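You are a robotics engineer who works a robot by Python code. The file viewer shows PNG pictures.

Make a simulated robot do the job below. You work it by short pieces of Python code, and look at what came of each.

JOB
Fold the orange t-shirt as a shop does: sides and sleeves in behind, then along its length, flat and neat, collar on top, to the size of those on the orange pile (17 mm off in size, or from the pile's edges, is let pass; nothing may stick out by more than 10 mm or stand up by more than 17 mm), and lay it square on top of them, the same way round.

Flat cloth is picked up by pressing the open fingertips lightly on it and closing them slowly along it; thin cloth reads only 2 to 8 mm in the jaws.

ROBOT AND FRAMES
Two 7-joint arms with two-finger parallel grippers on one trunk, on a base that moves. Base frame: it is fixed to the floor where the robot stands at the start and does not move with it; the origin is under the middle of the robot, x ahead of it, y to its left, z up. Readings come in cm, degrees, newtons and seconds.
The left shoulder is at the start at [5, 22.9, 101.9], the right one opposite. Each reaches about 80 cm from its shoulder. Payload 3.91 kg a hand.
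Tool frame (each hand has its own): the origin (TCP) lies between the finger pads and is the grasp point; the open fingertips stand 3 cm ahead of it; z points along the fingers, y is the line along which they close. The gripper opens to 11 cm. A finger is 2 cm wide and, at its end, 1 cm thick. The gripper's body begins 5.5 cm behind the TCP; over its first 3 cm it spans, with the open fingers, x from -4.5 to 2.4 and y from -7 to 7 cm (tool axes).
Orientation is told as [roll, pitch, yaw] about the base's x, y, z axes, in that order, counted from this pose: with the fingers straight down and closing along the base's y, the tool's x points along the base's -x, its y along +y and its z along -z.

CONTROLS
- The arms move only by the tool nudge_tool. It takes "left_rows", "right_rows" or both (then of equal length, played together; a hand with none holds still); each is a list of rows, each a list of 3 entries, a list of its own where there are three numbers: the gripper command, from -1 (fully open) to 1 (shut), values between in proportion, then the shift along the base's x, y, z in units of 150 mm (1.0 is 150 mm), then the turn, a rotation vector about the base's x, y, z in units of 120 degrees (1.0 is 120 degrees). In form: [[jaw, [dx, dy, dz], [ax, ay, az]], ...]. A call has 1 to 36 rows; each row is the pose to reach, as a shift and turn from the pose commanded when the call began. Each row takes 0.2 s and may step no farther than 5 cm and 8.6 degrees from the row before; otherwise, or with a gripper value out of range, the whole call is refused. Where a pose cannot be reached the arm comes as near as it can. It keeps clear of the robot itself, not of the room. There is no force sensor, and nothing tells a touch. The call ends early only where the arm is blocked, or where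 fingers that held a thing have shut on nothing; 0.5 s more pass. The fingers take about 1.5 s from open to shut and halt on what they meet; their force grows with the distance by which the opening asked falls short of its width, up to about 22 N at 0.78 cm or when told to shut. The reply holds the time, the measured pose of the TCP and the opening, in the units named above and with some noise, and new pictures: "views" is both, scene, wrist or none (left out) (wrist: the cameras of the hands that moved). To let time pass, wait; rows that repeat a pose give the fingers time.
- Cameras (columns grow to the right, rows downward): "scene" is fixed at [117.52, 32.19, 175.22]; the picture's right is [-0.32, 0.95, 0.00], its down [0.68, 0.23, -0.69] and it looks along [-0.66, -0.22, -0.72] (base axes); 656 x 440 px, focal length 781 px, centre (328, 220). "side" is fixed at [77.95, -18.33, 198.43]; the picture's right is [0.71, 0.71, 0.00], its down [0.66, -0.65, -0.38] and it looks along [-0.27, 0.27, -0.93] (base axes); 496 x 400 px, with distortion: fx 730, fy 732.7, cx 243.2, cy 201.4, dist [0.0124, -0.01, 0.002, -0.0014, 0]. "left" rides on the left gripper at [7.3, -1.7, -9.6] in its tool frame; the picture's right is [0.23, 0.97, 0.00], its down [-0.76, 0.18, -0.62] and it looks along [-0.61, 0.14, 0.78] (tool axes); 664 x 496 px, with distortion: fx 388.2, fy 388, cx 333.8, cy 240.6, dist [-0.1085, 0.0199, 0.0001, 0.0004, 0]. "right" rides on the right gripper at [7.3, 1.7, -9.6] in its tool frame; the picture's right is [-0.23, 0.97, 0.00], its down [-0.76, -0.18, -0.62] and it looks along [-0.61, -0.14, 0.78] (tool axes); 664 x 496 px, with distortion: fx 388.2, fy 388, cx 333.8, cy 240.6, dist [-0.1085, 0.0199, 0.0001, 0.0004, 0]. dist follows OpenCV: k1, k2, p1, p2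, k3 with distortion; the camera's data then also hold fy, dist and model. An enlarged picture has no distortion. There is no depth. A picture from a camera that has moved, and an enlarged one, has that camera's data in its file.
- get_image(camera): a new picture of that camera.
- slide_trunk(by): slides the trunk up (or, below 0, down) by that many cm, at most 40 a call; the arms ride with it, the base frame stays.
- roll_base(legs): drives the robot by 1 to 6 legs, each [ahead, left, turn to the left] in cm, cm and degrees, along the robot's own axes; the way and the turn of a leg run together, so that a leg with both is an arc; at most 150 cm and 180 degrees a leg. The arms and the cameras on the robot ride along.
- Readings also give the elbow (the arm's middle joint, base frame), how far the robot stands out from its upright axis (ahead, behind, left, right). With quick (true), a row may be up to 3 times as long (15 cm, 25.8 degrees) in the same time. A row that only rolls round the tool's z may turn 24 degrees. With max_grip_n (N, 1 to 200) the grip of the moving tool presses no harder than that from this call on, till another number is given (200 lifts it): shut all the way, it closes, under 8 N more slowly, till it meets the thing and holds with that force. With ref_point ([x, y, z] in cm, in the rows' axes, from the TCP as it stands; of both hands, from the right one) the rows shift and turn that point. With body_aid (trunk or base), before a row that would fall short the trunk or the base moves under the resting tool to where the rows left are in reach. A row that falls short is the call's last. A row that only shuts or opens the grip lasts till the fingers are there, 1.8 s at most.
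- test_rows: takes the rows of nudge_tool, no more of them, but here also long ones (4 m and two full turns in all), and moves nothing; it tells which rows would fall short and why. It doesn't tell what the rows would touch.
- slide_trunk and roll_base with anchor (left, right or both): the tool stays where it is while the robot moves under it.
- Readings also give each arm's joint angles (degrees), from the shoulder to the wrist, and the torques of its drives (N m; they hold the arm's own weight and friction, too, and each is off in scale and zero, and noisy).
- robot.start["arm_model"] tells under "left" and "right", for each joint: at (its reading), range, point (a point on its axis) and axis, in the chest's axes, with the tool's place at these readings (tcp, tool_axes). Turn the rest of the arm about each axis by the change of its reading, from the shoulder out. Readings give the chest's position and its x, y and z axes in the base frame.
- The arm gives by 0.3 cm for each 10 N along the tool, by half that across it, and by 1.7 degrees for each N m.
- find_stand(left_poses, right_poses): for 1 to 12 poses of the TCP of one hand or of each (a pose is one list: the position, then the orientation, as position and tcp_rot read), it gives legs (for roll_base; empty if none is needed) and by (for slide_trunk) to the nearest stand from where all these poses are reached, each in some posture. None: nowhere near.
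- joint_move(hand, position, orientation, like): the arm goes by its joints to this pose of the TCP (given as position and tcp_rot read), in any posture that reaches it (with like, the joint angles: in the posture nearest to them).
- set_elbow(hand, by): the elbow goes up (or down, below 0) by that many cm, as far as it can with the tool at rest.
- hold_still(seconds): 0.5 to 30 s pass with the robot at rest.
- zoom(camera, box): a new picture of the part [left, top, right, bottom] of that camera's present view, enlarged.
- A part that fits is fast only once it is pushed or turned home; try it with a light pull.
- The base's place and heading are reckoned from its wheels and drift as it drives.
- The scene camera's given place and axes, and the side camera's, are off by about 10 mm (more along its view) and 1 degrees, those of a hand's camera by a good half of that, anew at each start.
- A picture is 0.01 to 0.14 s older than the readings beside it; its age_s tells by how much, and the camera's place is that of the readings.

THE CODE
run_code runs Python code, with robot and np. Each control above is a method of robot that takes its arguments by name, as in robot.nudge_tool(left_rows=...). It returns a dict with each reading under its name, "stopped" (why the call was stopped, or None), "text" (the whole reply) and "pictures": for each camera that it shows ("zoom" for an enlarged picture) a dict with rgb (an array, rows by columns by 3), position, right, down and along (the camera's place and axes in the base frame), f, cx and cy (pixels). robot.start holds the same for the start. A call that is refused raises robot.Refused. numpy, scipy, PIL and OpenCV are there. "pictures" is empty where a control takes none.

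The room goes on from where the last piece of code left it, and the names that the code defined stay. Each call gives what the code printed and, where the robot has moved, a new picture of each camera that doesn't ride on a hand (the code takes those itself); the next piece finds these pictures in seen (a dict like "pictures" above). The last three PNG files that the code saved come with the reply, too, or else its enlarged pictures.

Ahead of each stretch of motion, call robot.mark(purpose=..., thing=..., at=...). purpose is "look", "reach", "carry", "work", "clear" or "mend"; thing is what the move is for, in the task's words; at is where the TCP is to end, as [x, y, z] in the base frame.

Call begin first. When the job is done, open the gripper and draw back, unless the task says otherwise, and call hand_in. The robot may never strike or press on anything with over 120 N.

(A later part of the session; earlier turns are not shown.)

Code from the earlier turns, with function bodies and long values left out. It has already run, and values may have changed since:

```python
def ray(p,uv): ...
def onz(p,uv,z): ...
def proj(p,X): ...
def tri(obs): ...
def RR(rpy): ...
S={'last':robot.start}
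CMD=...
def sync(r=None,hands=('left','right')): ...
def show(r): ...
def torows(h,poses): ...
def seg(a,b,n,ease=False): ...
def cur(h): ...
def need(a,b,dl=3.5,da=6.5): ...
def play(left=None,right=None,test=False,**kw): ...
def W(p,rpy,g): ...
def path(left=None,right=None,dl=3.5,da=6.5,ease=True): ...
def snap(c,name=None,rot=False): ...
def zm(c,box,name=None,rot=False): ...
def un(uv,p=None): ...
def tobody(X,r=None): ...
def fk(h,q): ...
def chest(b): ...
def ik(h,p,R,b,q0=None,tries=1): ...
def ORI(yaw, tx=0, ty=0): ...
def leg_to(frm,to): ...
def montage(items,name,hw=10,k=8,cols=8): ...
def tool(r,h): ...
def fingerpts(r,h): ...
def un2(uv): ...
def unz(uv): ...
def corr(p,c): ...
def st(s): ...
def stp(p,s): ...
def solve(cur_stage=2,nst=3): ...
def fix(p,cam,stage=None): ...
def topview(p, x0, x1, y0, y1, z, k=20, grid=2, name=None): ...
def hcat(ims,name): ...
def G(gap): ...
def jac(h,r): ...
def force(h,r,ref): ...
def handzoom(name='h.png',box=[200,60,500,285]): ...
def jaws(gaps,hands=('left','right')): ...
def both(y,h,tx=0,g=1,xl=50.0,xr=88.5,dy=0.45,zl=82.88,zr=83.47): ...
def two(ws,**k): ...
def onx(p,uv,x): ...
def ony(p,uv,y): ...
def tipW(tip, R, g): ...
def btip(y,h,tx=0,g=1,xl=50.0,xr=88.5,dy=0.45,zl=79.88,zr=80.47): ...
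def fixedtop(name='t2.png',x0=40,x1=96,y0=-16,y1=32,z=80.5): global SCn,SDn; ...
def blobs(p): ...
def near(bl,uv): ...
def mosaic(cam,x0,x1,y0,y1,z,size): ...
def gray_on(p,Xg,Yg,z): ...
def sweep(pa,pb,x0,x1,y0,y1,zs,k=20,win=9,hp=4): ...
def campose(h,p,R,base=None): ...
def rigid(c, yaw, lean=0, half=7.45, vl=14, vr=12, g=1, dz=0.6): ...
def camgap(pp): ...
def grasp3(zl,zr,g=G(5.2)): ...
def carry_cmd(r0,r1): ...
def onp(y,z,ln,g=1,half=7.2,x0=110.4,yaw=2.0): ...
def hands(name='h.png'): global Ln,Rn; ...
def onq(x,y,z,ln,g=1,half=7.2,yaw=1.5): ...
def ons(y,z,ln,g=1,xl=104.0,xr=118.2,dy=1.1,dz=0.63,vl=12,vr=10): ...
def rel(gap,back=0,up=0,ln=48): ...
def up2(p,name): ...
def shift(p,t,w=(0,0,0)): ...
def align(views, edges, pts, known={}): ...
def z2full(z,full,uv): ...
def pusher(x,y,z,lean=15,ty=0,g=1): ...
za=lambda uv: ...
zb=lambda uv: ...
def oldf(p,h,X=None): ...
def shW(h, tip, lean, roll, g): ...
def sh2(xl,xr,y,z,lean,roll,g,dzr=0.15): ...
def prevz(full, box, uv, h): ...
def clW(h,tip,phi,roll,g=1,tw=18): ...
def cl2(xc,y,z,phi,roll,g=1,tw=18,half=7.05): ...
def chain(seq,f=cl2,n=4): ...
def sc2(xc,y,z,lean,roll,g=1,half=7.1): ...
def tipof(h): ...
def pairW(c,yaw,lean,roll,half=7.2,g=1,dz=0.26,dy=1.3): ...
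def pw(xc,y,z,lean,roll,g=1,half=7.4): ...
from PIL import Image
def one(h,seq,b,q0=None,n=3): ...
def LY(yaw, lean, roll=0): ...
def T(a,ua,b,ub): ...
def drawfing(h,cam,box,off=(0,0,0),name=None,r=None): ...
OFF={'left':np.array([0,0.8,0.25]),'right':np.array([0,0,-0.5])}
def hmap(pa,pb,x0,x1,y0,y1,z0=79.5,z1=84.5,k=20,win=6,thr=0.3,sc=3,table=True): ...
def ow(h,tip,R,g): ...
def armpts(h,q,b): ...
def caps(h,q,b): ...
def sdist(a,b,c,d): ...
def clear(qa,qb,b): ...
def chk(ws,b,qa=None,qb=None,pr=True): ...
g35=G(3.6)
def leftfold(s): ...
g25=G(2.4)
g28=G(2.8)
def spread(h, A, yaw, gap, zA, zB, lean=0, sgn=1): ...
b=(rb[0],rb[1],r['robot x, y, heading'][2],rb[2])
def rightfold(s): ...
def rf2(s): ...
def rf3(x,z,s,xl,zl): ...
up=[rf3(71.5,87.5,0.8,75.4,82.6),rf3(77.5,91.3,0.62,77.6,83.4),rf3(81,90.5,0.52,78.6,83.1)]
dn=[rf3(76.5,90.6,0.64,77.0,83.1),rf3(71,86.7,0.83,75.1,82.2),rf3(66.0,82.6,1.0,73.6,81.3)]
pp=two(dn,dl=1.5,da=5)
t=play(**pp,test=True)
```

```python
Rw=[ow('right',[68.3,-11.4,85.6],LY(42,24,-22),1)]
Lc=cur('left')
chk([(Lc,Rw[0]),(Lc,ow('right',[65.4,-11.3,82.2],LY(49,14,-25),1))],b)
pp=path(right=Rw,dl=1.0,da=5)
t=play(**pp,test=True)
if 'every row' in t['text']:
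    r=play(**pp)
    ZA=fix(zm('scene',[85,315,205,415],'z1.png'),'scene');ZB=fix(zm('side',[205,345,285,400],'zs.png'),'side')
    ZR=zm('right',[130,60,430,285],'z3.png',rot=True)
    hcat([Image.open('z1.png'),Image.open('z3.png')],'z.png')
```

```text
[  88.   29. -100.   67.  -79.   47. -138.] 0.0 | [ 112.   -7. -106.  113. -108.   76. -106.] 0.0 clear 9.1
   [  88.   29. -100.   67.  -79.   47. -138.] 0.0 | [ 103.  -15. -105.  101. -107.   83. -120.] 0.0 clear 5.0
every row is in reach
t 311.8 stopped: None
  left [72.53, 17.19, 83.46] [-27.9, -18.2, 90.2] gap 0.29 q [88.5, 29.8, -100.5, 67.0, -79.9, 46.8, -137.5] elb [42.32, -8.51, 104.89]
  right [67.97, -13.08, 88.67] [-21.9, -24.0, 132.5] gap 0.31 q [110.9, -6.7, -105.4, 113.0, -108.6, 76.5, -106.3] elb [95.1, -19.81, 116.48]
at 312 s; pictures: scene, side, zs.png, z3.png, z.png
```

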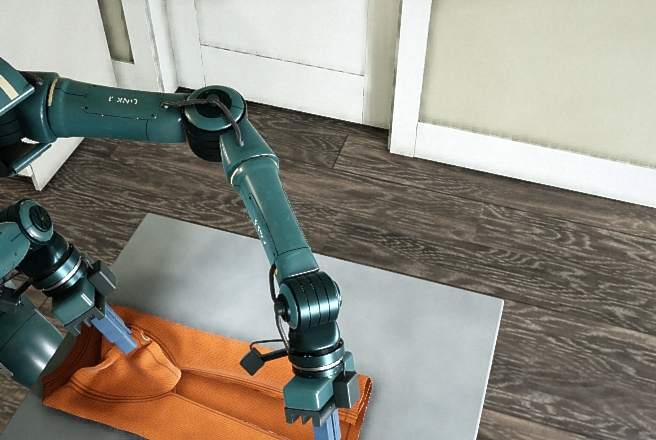

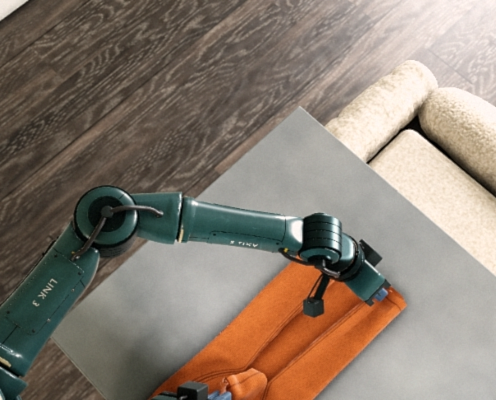

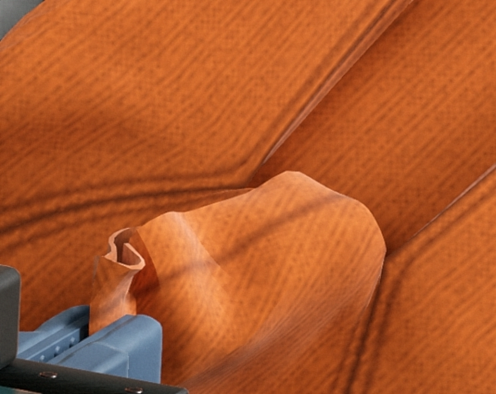

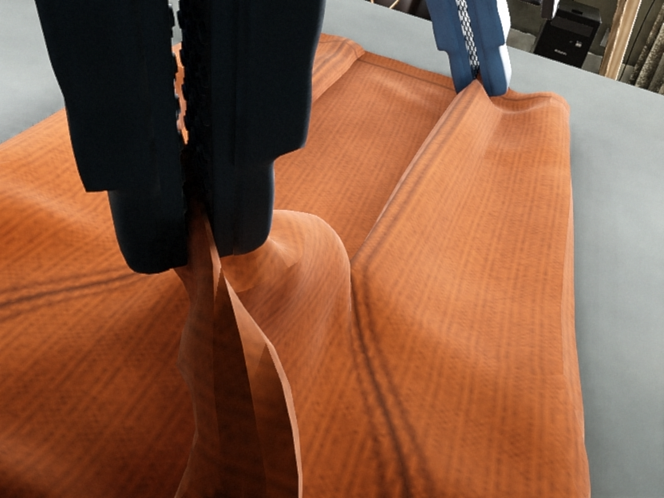

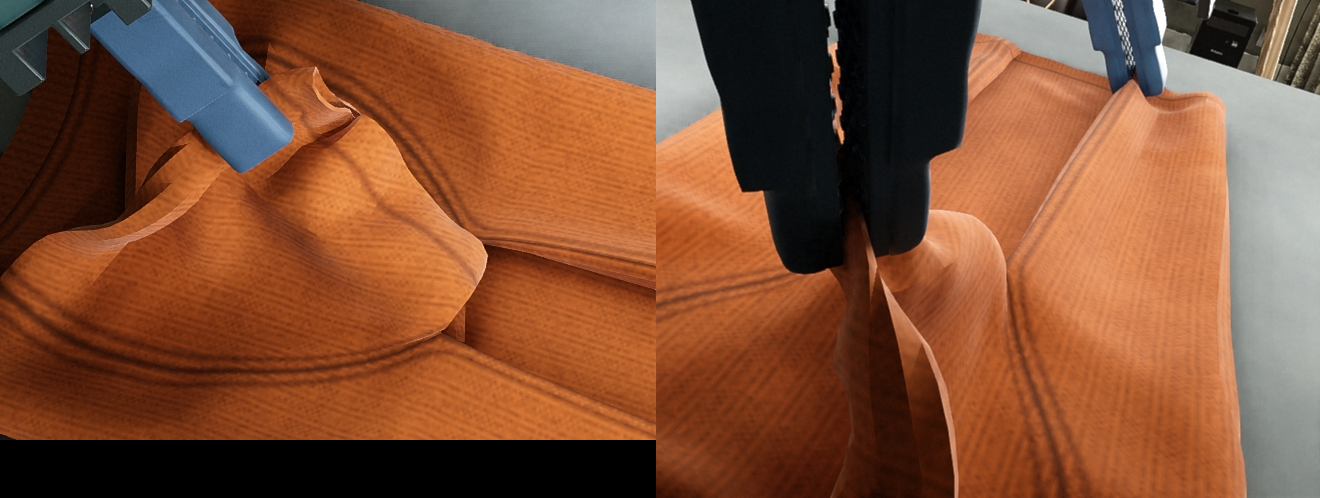

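```python
Rw=[ow('right',[72.0,-11.8,89.9],LY(30,32,-14),1)]
chk([(Lc,Rw[0])],b)
pp=path(right=Rw,dl=1.2,da=5)
t=play(**pp,test=True)
if 'every row' in t['text']:
    r=play(**pp)
    ZA=fix(zm('scene',[70,315,205,425],'z1.png'),'scene');ZB=fix(zm('side',[205,345,285,400],'zs.png'),'side')
    ZR=zm('right',[130,30,470,285],'z3.png',rot=True)
    hcat([Image.open('z1.png'),Image.open('z3.png')],'z.png')
```

```text
[  88.   29. -100.   67.  -80.   47. -138.] 0.0 | [ 113.    5. -101.  123. -110.   77.  -96.] 0.0 clear 11.8
every row is in reach
t 313.3 stopped: None
  left [72.51, 17.2, 83.45] [-27.9, -18.2, 90.2] gap 0.29 q [88.5, 29.8, -100.5, 67.0, -79.9, 46.8, -137.5] elb [42.32, -8.51, 104.89]
  right [71.82, -13.56, 92.81] [-14.5, -31.9, 120.6] gap 0.31 q [113.6, 4.7, -101.2, 122.8, -109.9, 76.9, -96.0] elb [100.99, -21.31, 118.1]
at 314 s; pictures: scene, side, zs.png, z3.png, z.png
```

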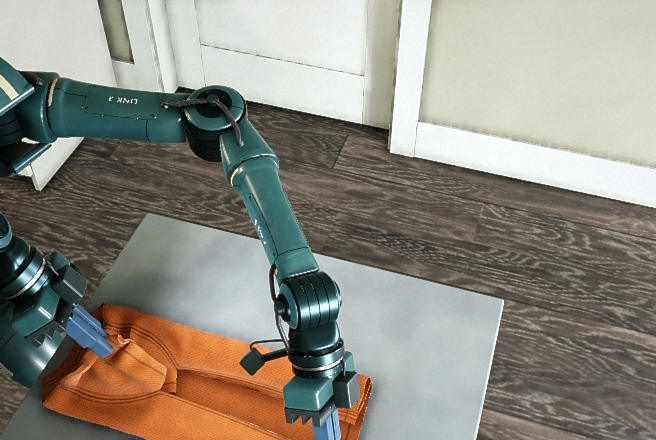

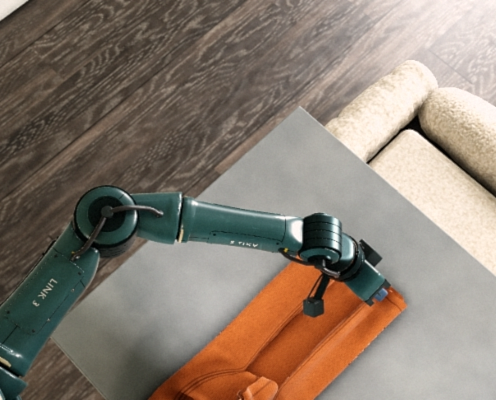

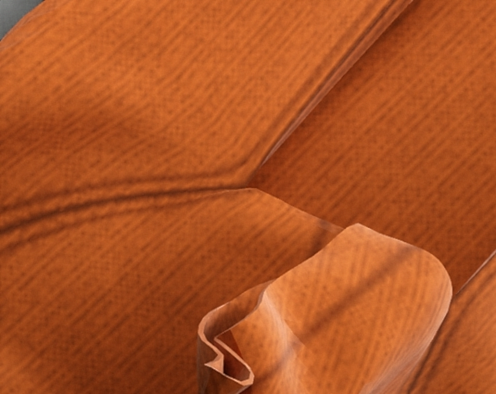

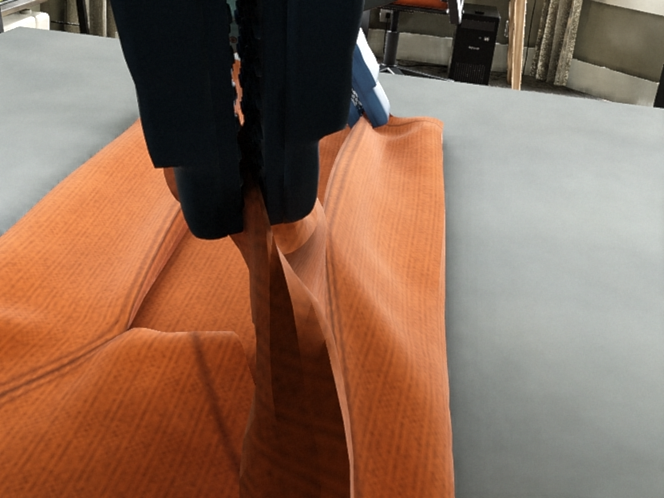

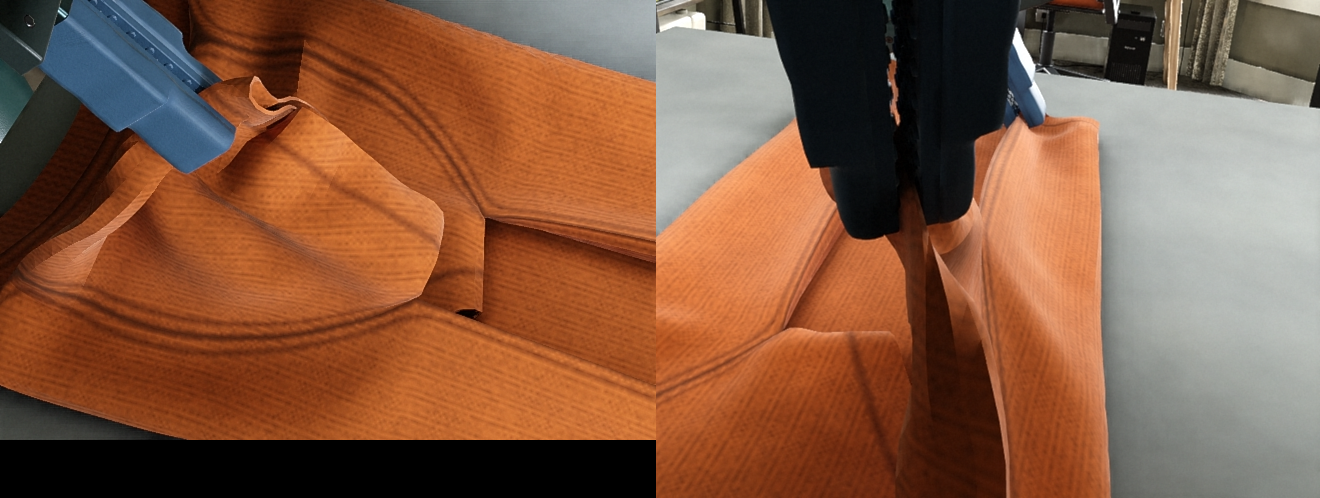

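```python
print('corner',tri([(ZA,(443,213)),(ZB,(358,224))]),'armpit',tri([(ZA,(420,297)),(ZB,(452,297))]))
Rw=[ow('right',[68.3,-12.0,87.7],LY(40,34,-20),1),ow('right',[66.0,-12.0,84.8],LY(46,30,-24),1)]
chk([(Lc,w) for w in Rw],b)
pp=path(right=Rw,dl=1.2,da=5)
t=play(**pp,test=True)
if 'every row' in t['text']:
    r=play(**pp)
    ZA=fix(zm('scene',[70,315,205,425],'z1.png'),'scene');ZB=fix(zm('side',[205,345,285,400],'zs.png'),'side')
    ZR=zm('right',[130,30,470,285],'z3.png',rot=True)
    hcat([Image.open('z1.png'),Image.open('z3.png')],'z.png')
```

```text
corner (array([70.12, -5.26, 86.31]), [0.08, 0.08]) armpit (array([72.9 , -4.8 , 85.76]), [0.08, 0.08])
   [  88.   29. -100.   67.  -80.   47. -138.] 0.0 | [ 108.   -2. -102.  121. -119.   80.  -97.] 0.0 clear 9.9
   [  88.   29. -100.   67.  -80.   47. -138.] 0.0 | [ 102.   -8. -103.  115. -121.   83. -103.] 0.0 clear 8.2
every row is in reach
t 315.6 stopped: None
  left [72.52, 17.19, 83.46] [-27.9, -18.2, 90.2] gap 0.29 q [88.5, 29.8, -100.5, 67.0, -79.9, 46.8, -137.5] elb [42.32, -8.51, 104.89]
  right [65.79, -13.85, 87.66] [-24.4, -30.2, 136.2] gap 0.31 q [110.4, -10.7, -107.5, 114.9, -117.6, 76.2, -98.7] elb [93.0, -19.71, 115.89]
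at 316 s; pictures: scene, side, zs.png, z3.png, z.png
```

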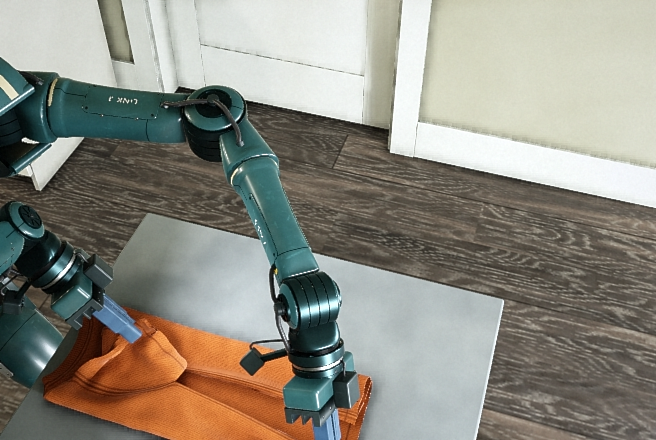

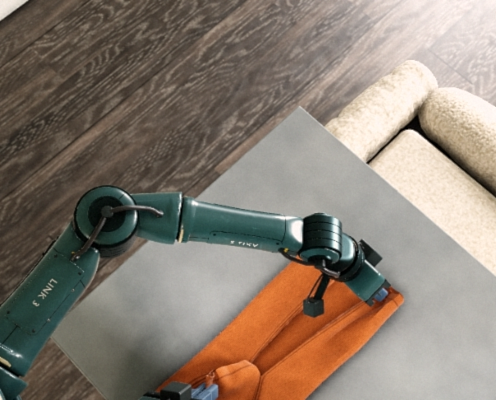

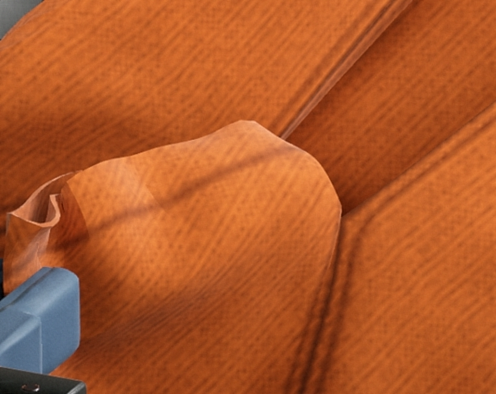

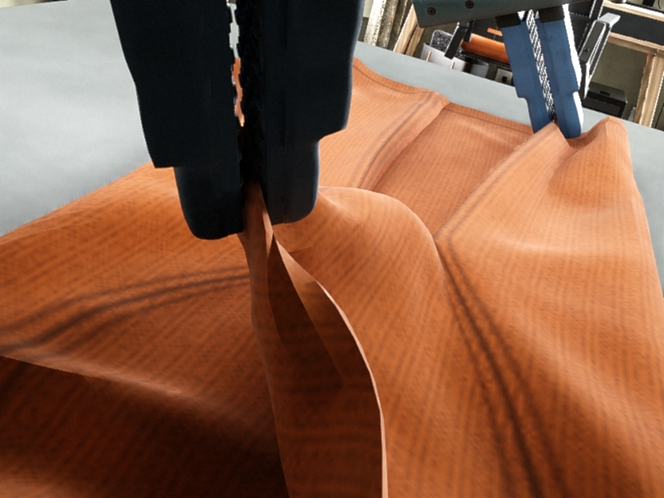

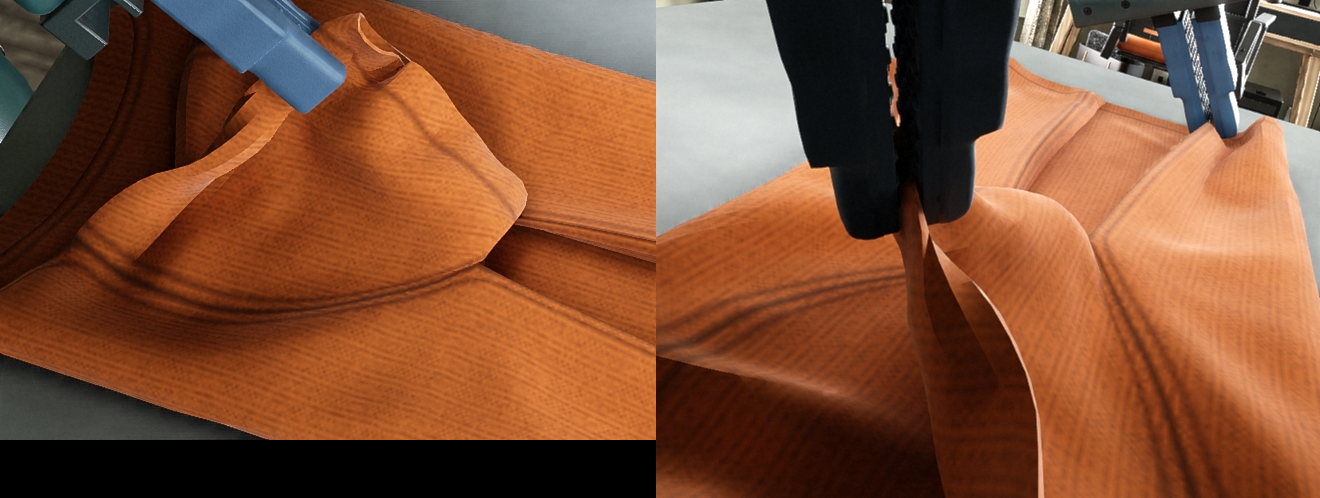

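```python
print('corner',tri([(ZA,(526,195)),(ZB,(248,121))]),'armpit',tri([(ZA,(483,262)),(ZB,(341,215))]))
fixedtop('t2.png',50,90,-26,24,80.8)
```

```text
corner (array([65.96, -4.86, 81.5 ]), [0.03, 0.03]) armpit (array([69.29, -4.87, 82.22]), [0.11, 0.11])
at 316 s; pictures: t2.png
```

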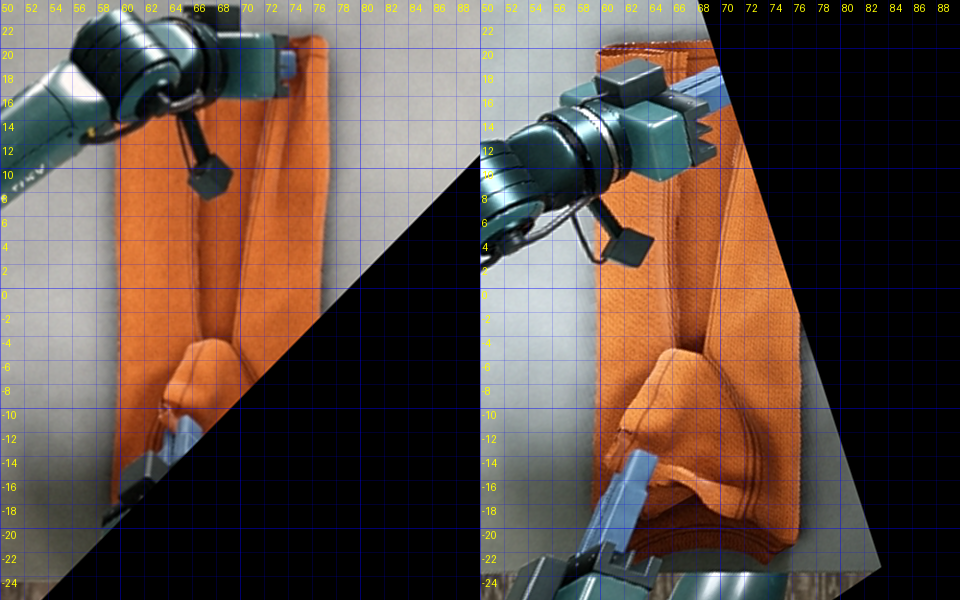

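```python
Rr=LY(48,14,-22);Rl=CMD['left']['R']
pp=path(right=[ow('right',[65.3,-11.9,82.3],Rr,1)],left=[ow('left',[73.3,18.4,81.25],Rl,1)],dl=0.8,da=4)
r=play(**pp)
robot.mark(purpose='clear',thing='folded right side of the orange t-shirt',at=[66,-21,93])
rows_l=[ow('left',[73.05,18.4,81.5],Rl,G(1.4)),ow('left',[72.7,18.4,81.8],Rl,g25),ow('left',[72.7,18.4,81.8],Rl,g25),ow('left',[71.3,18.4,83.6],Rl,g25)]
rows_r=[ow('right',[65.2,-12.05,82.5],Rr,G(1.4)),ow('right',[64.9,-12.4,82.8],Rr,g28),ow('right',[64.9,-12.4,82.8],Rr,g28),ow('right',[64.4,-13.6,84.8],Rr,g28)]
r=play(left=rows_l,right=rows_r)
pp=path(left=[ow('left',[66,15,88],LY(0,17,-14),g35),ow('left',[62,11,90],LY(0,14,-5),g35)],right=[ow('right',[65,-16.5,88.5],LY(35,9,-12),g35),ow('right',[68,-19,91],LY(20,5,-3),g35)],dl=2.6,da=6)
o,_,_=chk([(pp['left'][i],pp['right'][i]) for i in list(range(0,len(pp['left']),3))+[-1]],b)
if o[:,2].min()>2:
    r=play(**pp)
    hands()
    ZA=fix(zm('scene',[35,295,235,429],'z1.png'),'scene')
    fixedtop('t2.png',50,90,-26,24,80.8)
```

```text
t 317.2 stopped: None
  left [72.22, 17.2, 83.36] [-27.9, -18.2, 90.2] gap 0.29 q [88.4, 30.2, -100.5, 67.3, -79.9, 46.8, -137.8] elb [42.1, -8.6, 104.91]
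  right [64.73, -13.25, 85.47] [-22.0, -14.1, 138.4] gap 0.31 q [107.5, -14.9, -107.1, 102.0, -101.8, 76.3, -119.0] elb [90.8, -19.29, 114.41]
t 318.5 stopped: None
  left [70.25, 17.24, 85.76] [-28.0, -17.9, 90.2] gap 2.39 q [90.5, 33.6, -99.3, 69.7, -78.7, 49.6, -138.7] elb [40.29, -8.99, 105.9]
  right [63.91, -14.92, 87.94] [-22.0, -14.1, 138.5] gap 2.78 q [110.1, -15.5, -103.1, 103.6, -98.9, 79.1, -118.0] elb [90.3, -19.81, 115.69]
   [  95.   35. -101.   74.  -82.   54. -133.] 0.0 | [ 111.  -14. -100.  103.  -94.   81. -117.] 0.0 clear 5.6
   [ 105.   39. -108.   85.  -85.   66. -123.] 0.0 | [ 109.   -8.  -93.  104.  -83.   85. -110.] 0.0 clear 8.2
   [ 111.   41. -111.   91.  -84.   72. -120.] 0.0 | [ 109.   -2.  -90.  108.  -78.   85. -103.] 0.0 clear 10.1
t 320.2 stopped: None
  left [62.01, 9.92, 92.54] [-5.1, -14.0, 90.1] gap 3.51 q [109.4, 41.9, -108.9, 90.8, -85.3, 72.8, -119.8] elb [35.81, -11.8, 113.38]
  right [67.58, -19.32, 94.49] [-3.0, -5.2, 110.1] gap 3.58 q [109.5, -2.8, -90.0, 107.6, -77.4, 85.0, -103.1] elb [97.09, -19.89, 116.21]
at 320 s; pictures: scene, side, h.png, z1.png, t2.png
```

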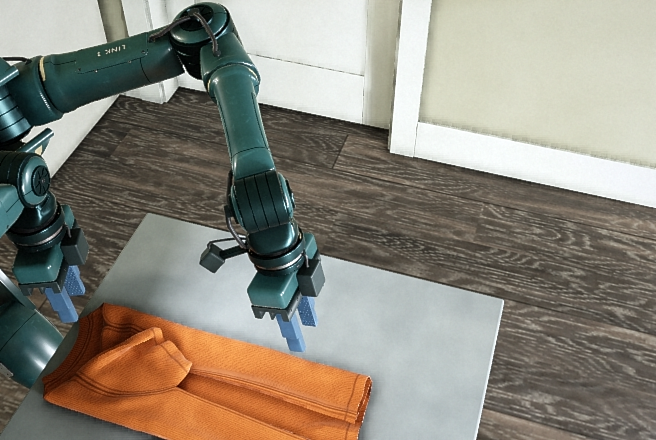

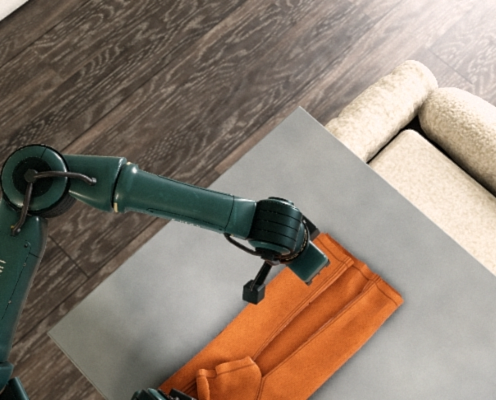

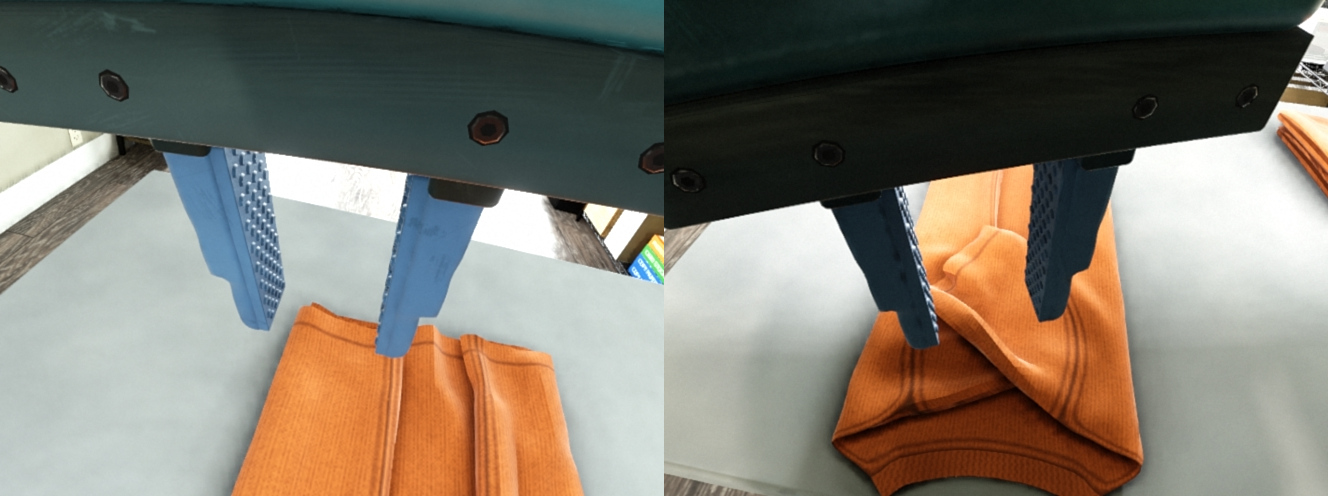

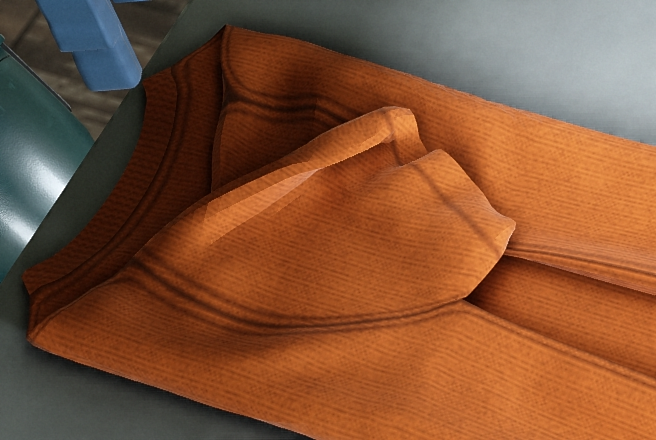

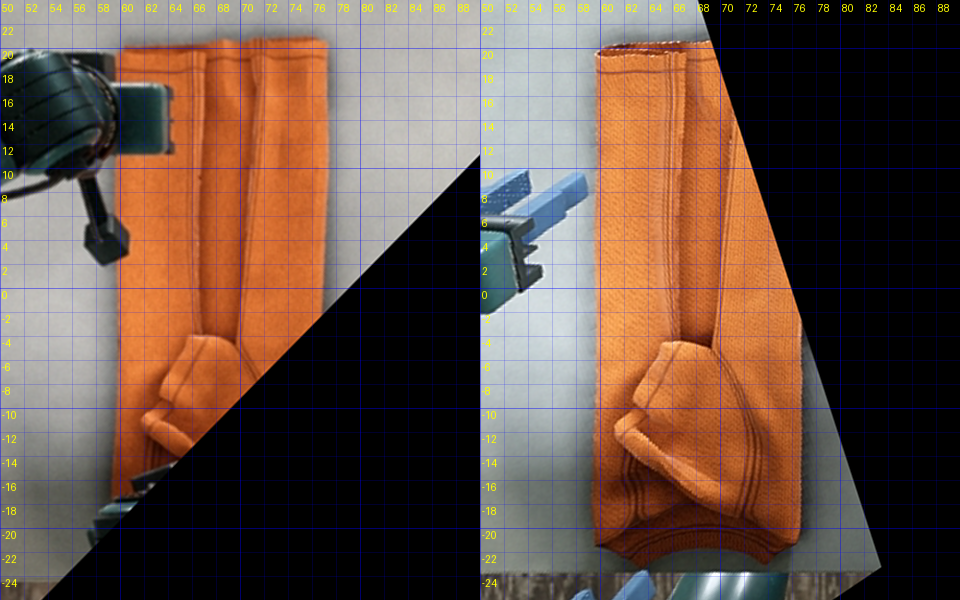

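```python
ZR=shift(fix(zm('right',[180,0,520,290],'z3.png',rot=True),'right'),OFF['right'])
ZA=fix(zm('scene',[85,310,205,400],'z1.png'),'scene');ZB=fix(zm('side',[185,340,285,400],'zs.png'),'side')
hcat([Image.open('z3.png'),Image.open('z1.png')],'z.png')
hmap(ZR,ZA,59,77,-20,-3,79.5,84.5,k=16,win=5,sc=4).save('sw.png')
```

```text
at 320 s; pictures: zs.png, z.png, sw.png
```

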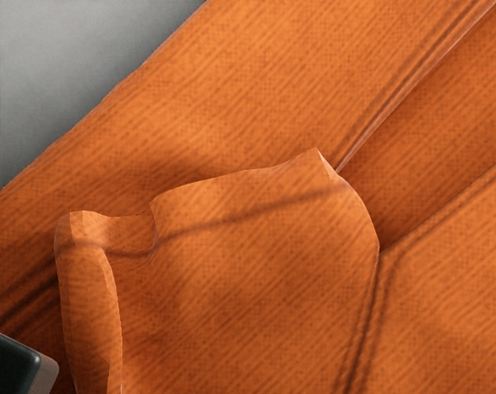

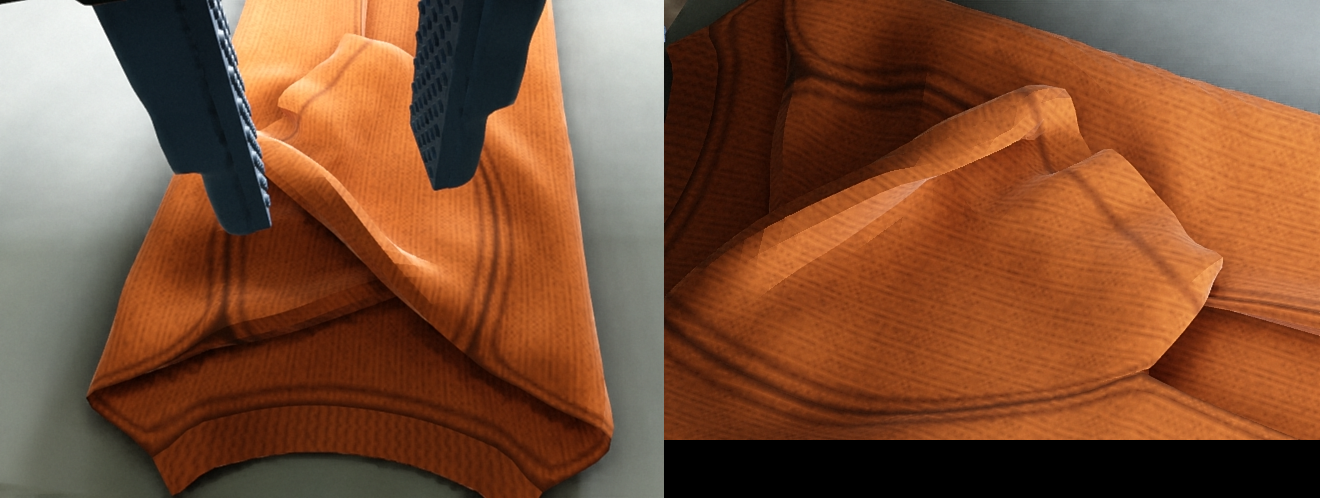

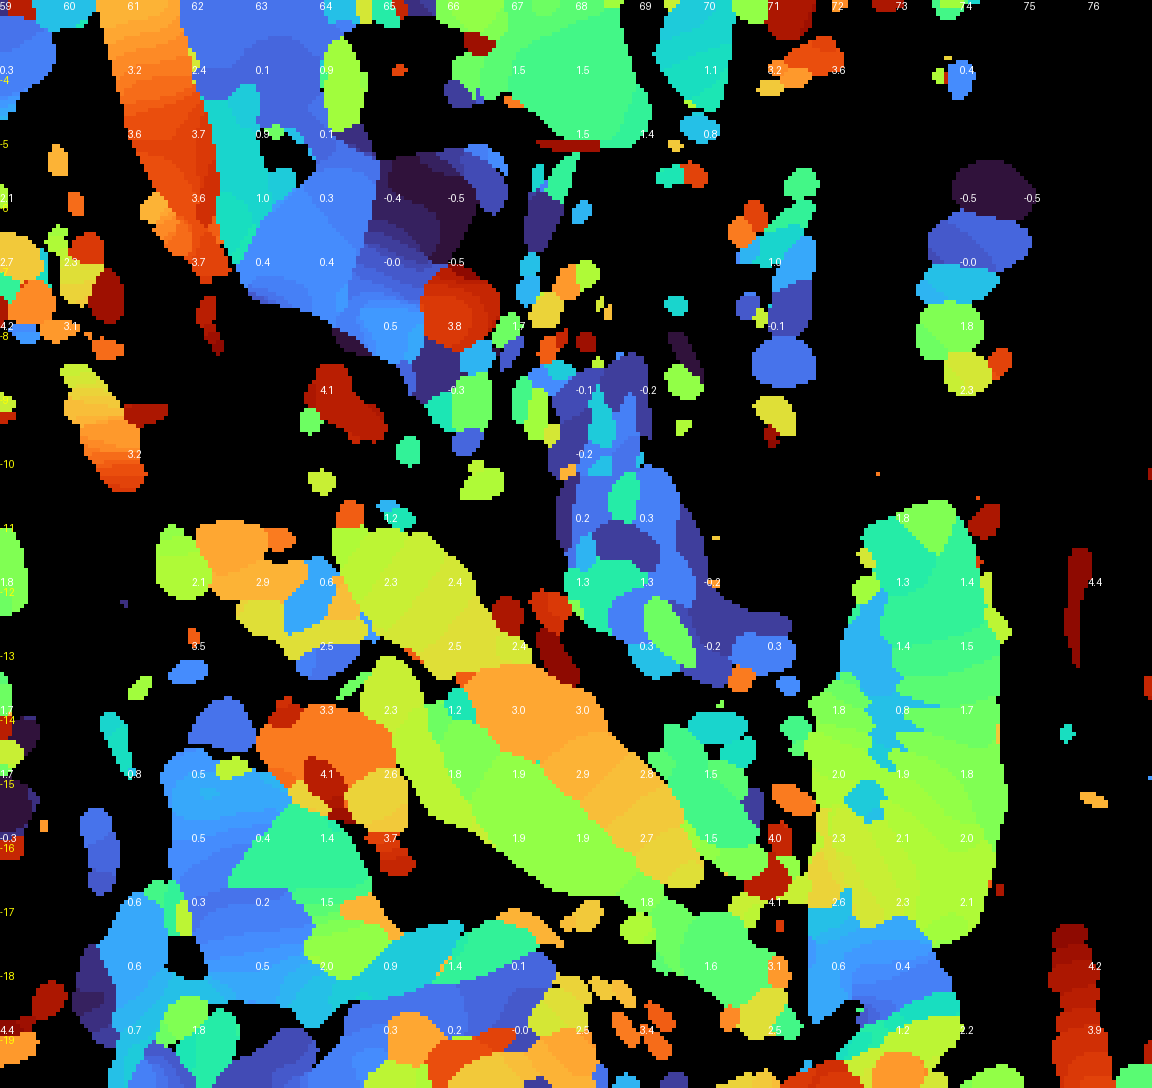

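```python
robot.mark(purpose='work',thing='orange t-shirt: smooth the right sleeve',at=[66.5,-11.3,84.3])
A=(70.3,-8.8)
w0=spread('right',A,35,1.3,80.7,80.9,sgn=-1)
pp=path(right=[(w0[0]+[0,-1.5,3.5],w0[1],w0[2]),w0],dl=2.4)
rows=[spread('right',A,35,g,80.65,81.0,sgn=-1) for g in np.linspace(2.2,9.3,8)]
Lc=cur('left');o,_,_=chk([(Lc,w0),(Lc,rows[-1])],b)
r=play(right=pp['right']+rows)
ZR=zm('right',[64,0,604,405],'z3.png',rot=True)
ZA=fix(zm('scene',[65,300,205,410],'z1.png'),'scene')
hcat([Image.open('z3.png'),Image.open('z1.png')],'z.png')
```

```text
[ 109.   41. -109.   91.  -85.   73. -120.] 0.0 | [  92.   -0.  -97.   87.  -85.   81. -141.] 0.0 clear 2.5
   [ 109.   41. -109.   91.  -85.   73. -120.] 0.0 | [  90.   -5.  -95.   88.  -88.   84. -134.] 0.0 clear 2.6
t 323.6 stopped: None
  left [62.06, 9.93, 92.52] [-5.1, -13.9, 90.1] gap 3.51 q [109.4, 41.9, -108.9, 90.6, -85.2, 72.9, -119.9] elb [35.81, -11.8, 113.38]
  right [66.32, -11.45, 84.29] [1.8, -0.4, 125.1] gap 9.16 q [95.0, -6.2, -99.5, 88.0, -83.6, 78.6, -135.0] elb [95.7, -18.11, 108.21]
at 324 s; pictures: scene, side, z3.png, z1.png, z.png
```

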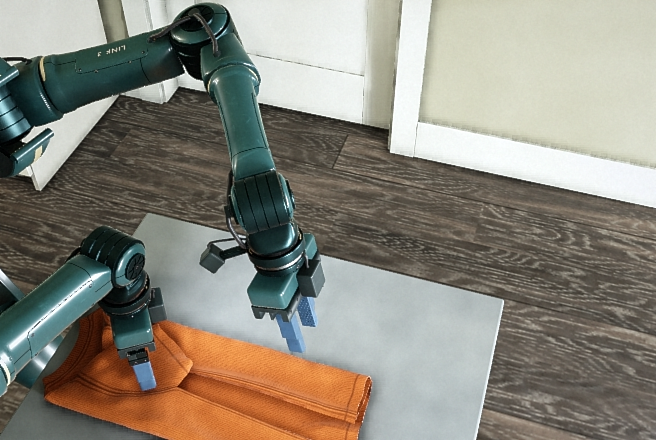

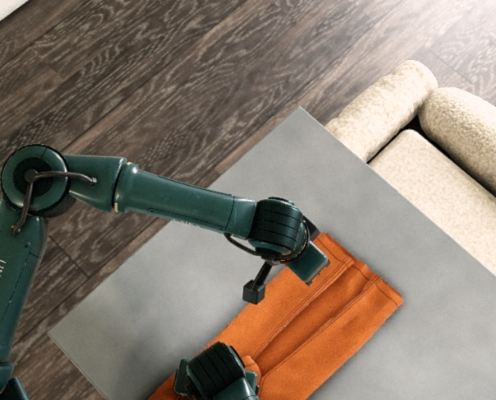

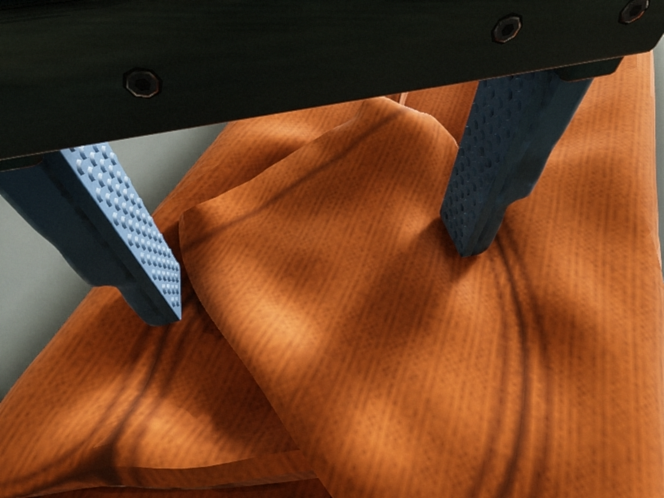

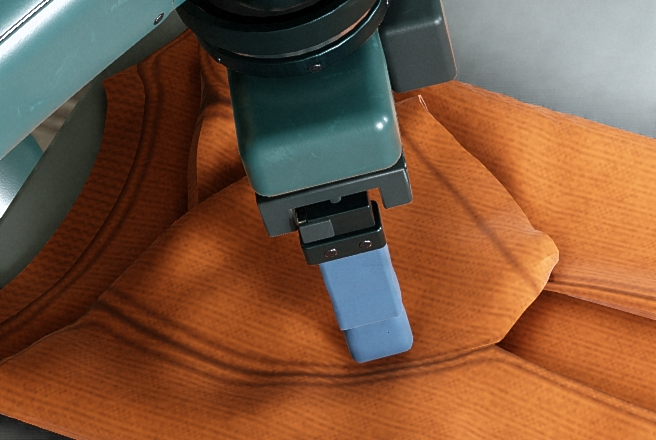

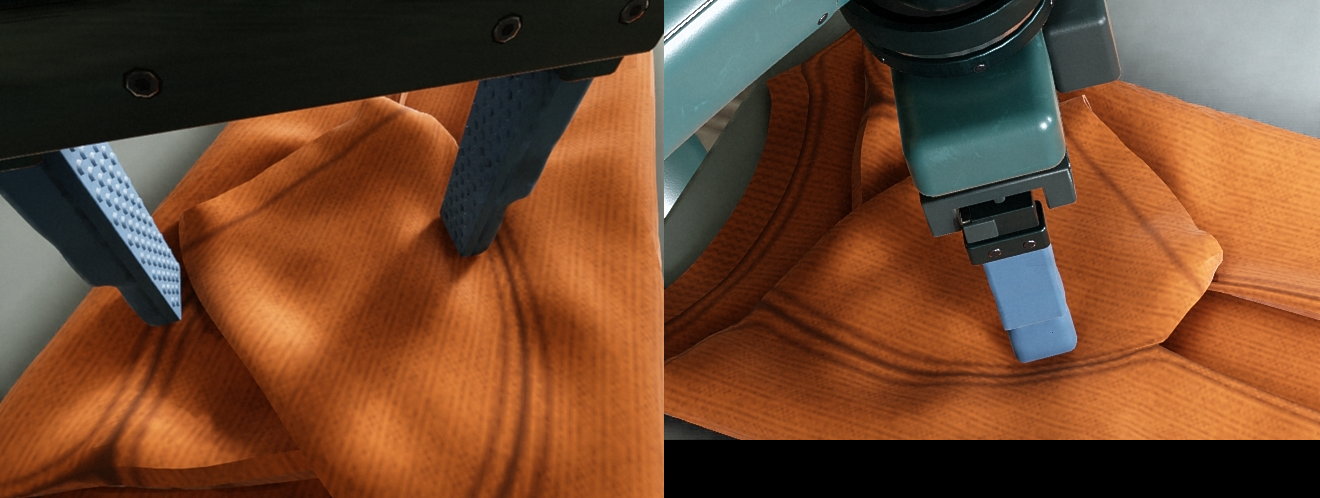

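```python
robot.mark(purpose='work',thing='orange t-shirt: slide the strip to the table edge',at=[66.3,-17.3,83.8])
ref=S['last']
w=spread('right',A,35,9.3,80.45,80.2,sgn=-1)
r=play(right=[w]);f=force('right',r,ref);print(f,r['right_position']-CMD['right']['p'])
ZR=zm('right',[64,0,604,405],'z3.png',rot=True)
```

```text
t 324.2 stopped: None
  left [62.04, 9.92, 92.53] [-5.1, -13.9, 90.1] gap 3.51 q [109.4, 41.9, -108.9, 90.6, -85.2, 72.9, -119.9] elb [35.81, -11.8, 113.38]
  right [66.14, -11.54, 83.88] [-1.1, -0.1, 125.2] gap 9.15 q [95.6, -8.1, -100.8, 87.5, -84.7, 79.5, -133.6] elb [94.71, -18.09, 108.49]
[-0.4 -0.2  1.6] [ 0.0034122  -0.03480965  0.05573393]
at 324 s; pictures: scene, side, z3.png
```

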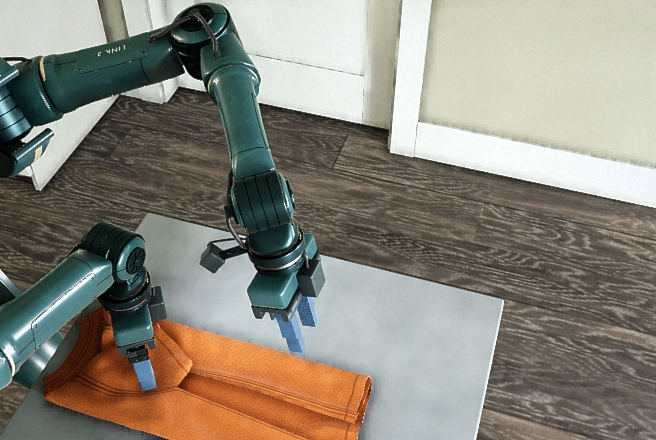

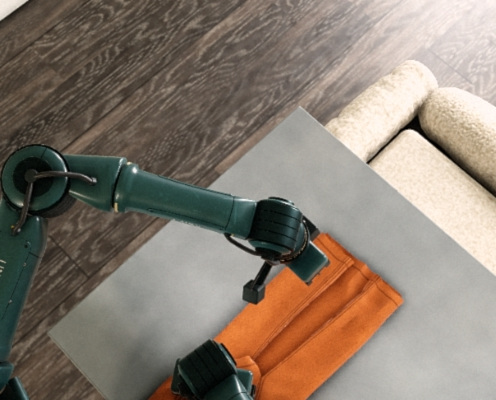

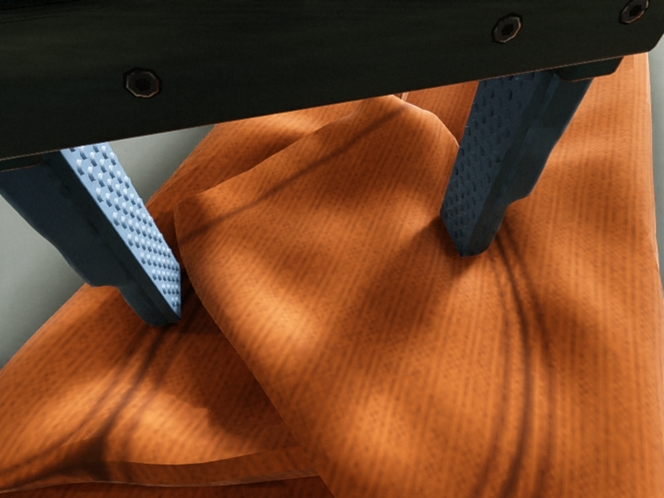

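```python
w0=(w[0]+[0,0,-0.2],w[1],w[2]);w1=(w[0]+[0,-5.9,-0.2],w[1],w[2])
r=play(right=[w0]+seg(w0,w1,8,True));print(force('right',r,ref),r['right_position']-CMD['right']['p'])
hands()
fixedtop('t2.png',50,90,-34,20,80.6)
```

```text
t 326.5 stopped: None
  left [62.06, 9.93, 92.53] [-5.1, -13.9, 90.1] gap 3.51 q [109.4, 41.9, -108.9, 90.6, -85.2, 72.9, -119.9] elb [35.81, -11.8, 113.38]
  right [66.12, -17.34, 83.75] [-1.0, -0.2, 125.0] gap 9.15 q [96.5, -6.9, -100.7, 99.9, -86.3, 78.3, -122.1] elb [95.3, -18.21, 108.99]
[2.3 1.2 9. ] [-0.0165878   0.06519035  0.12573393]
at 327 s; pictures: scene, side, h.png, t2.png
```

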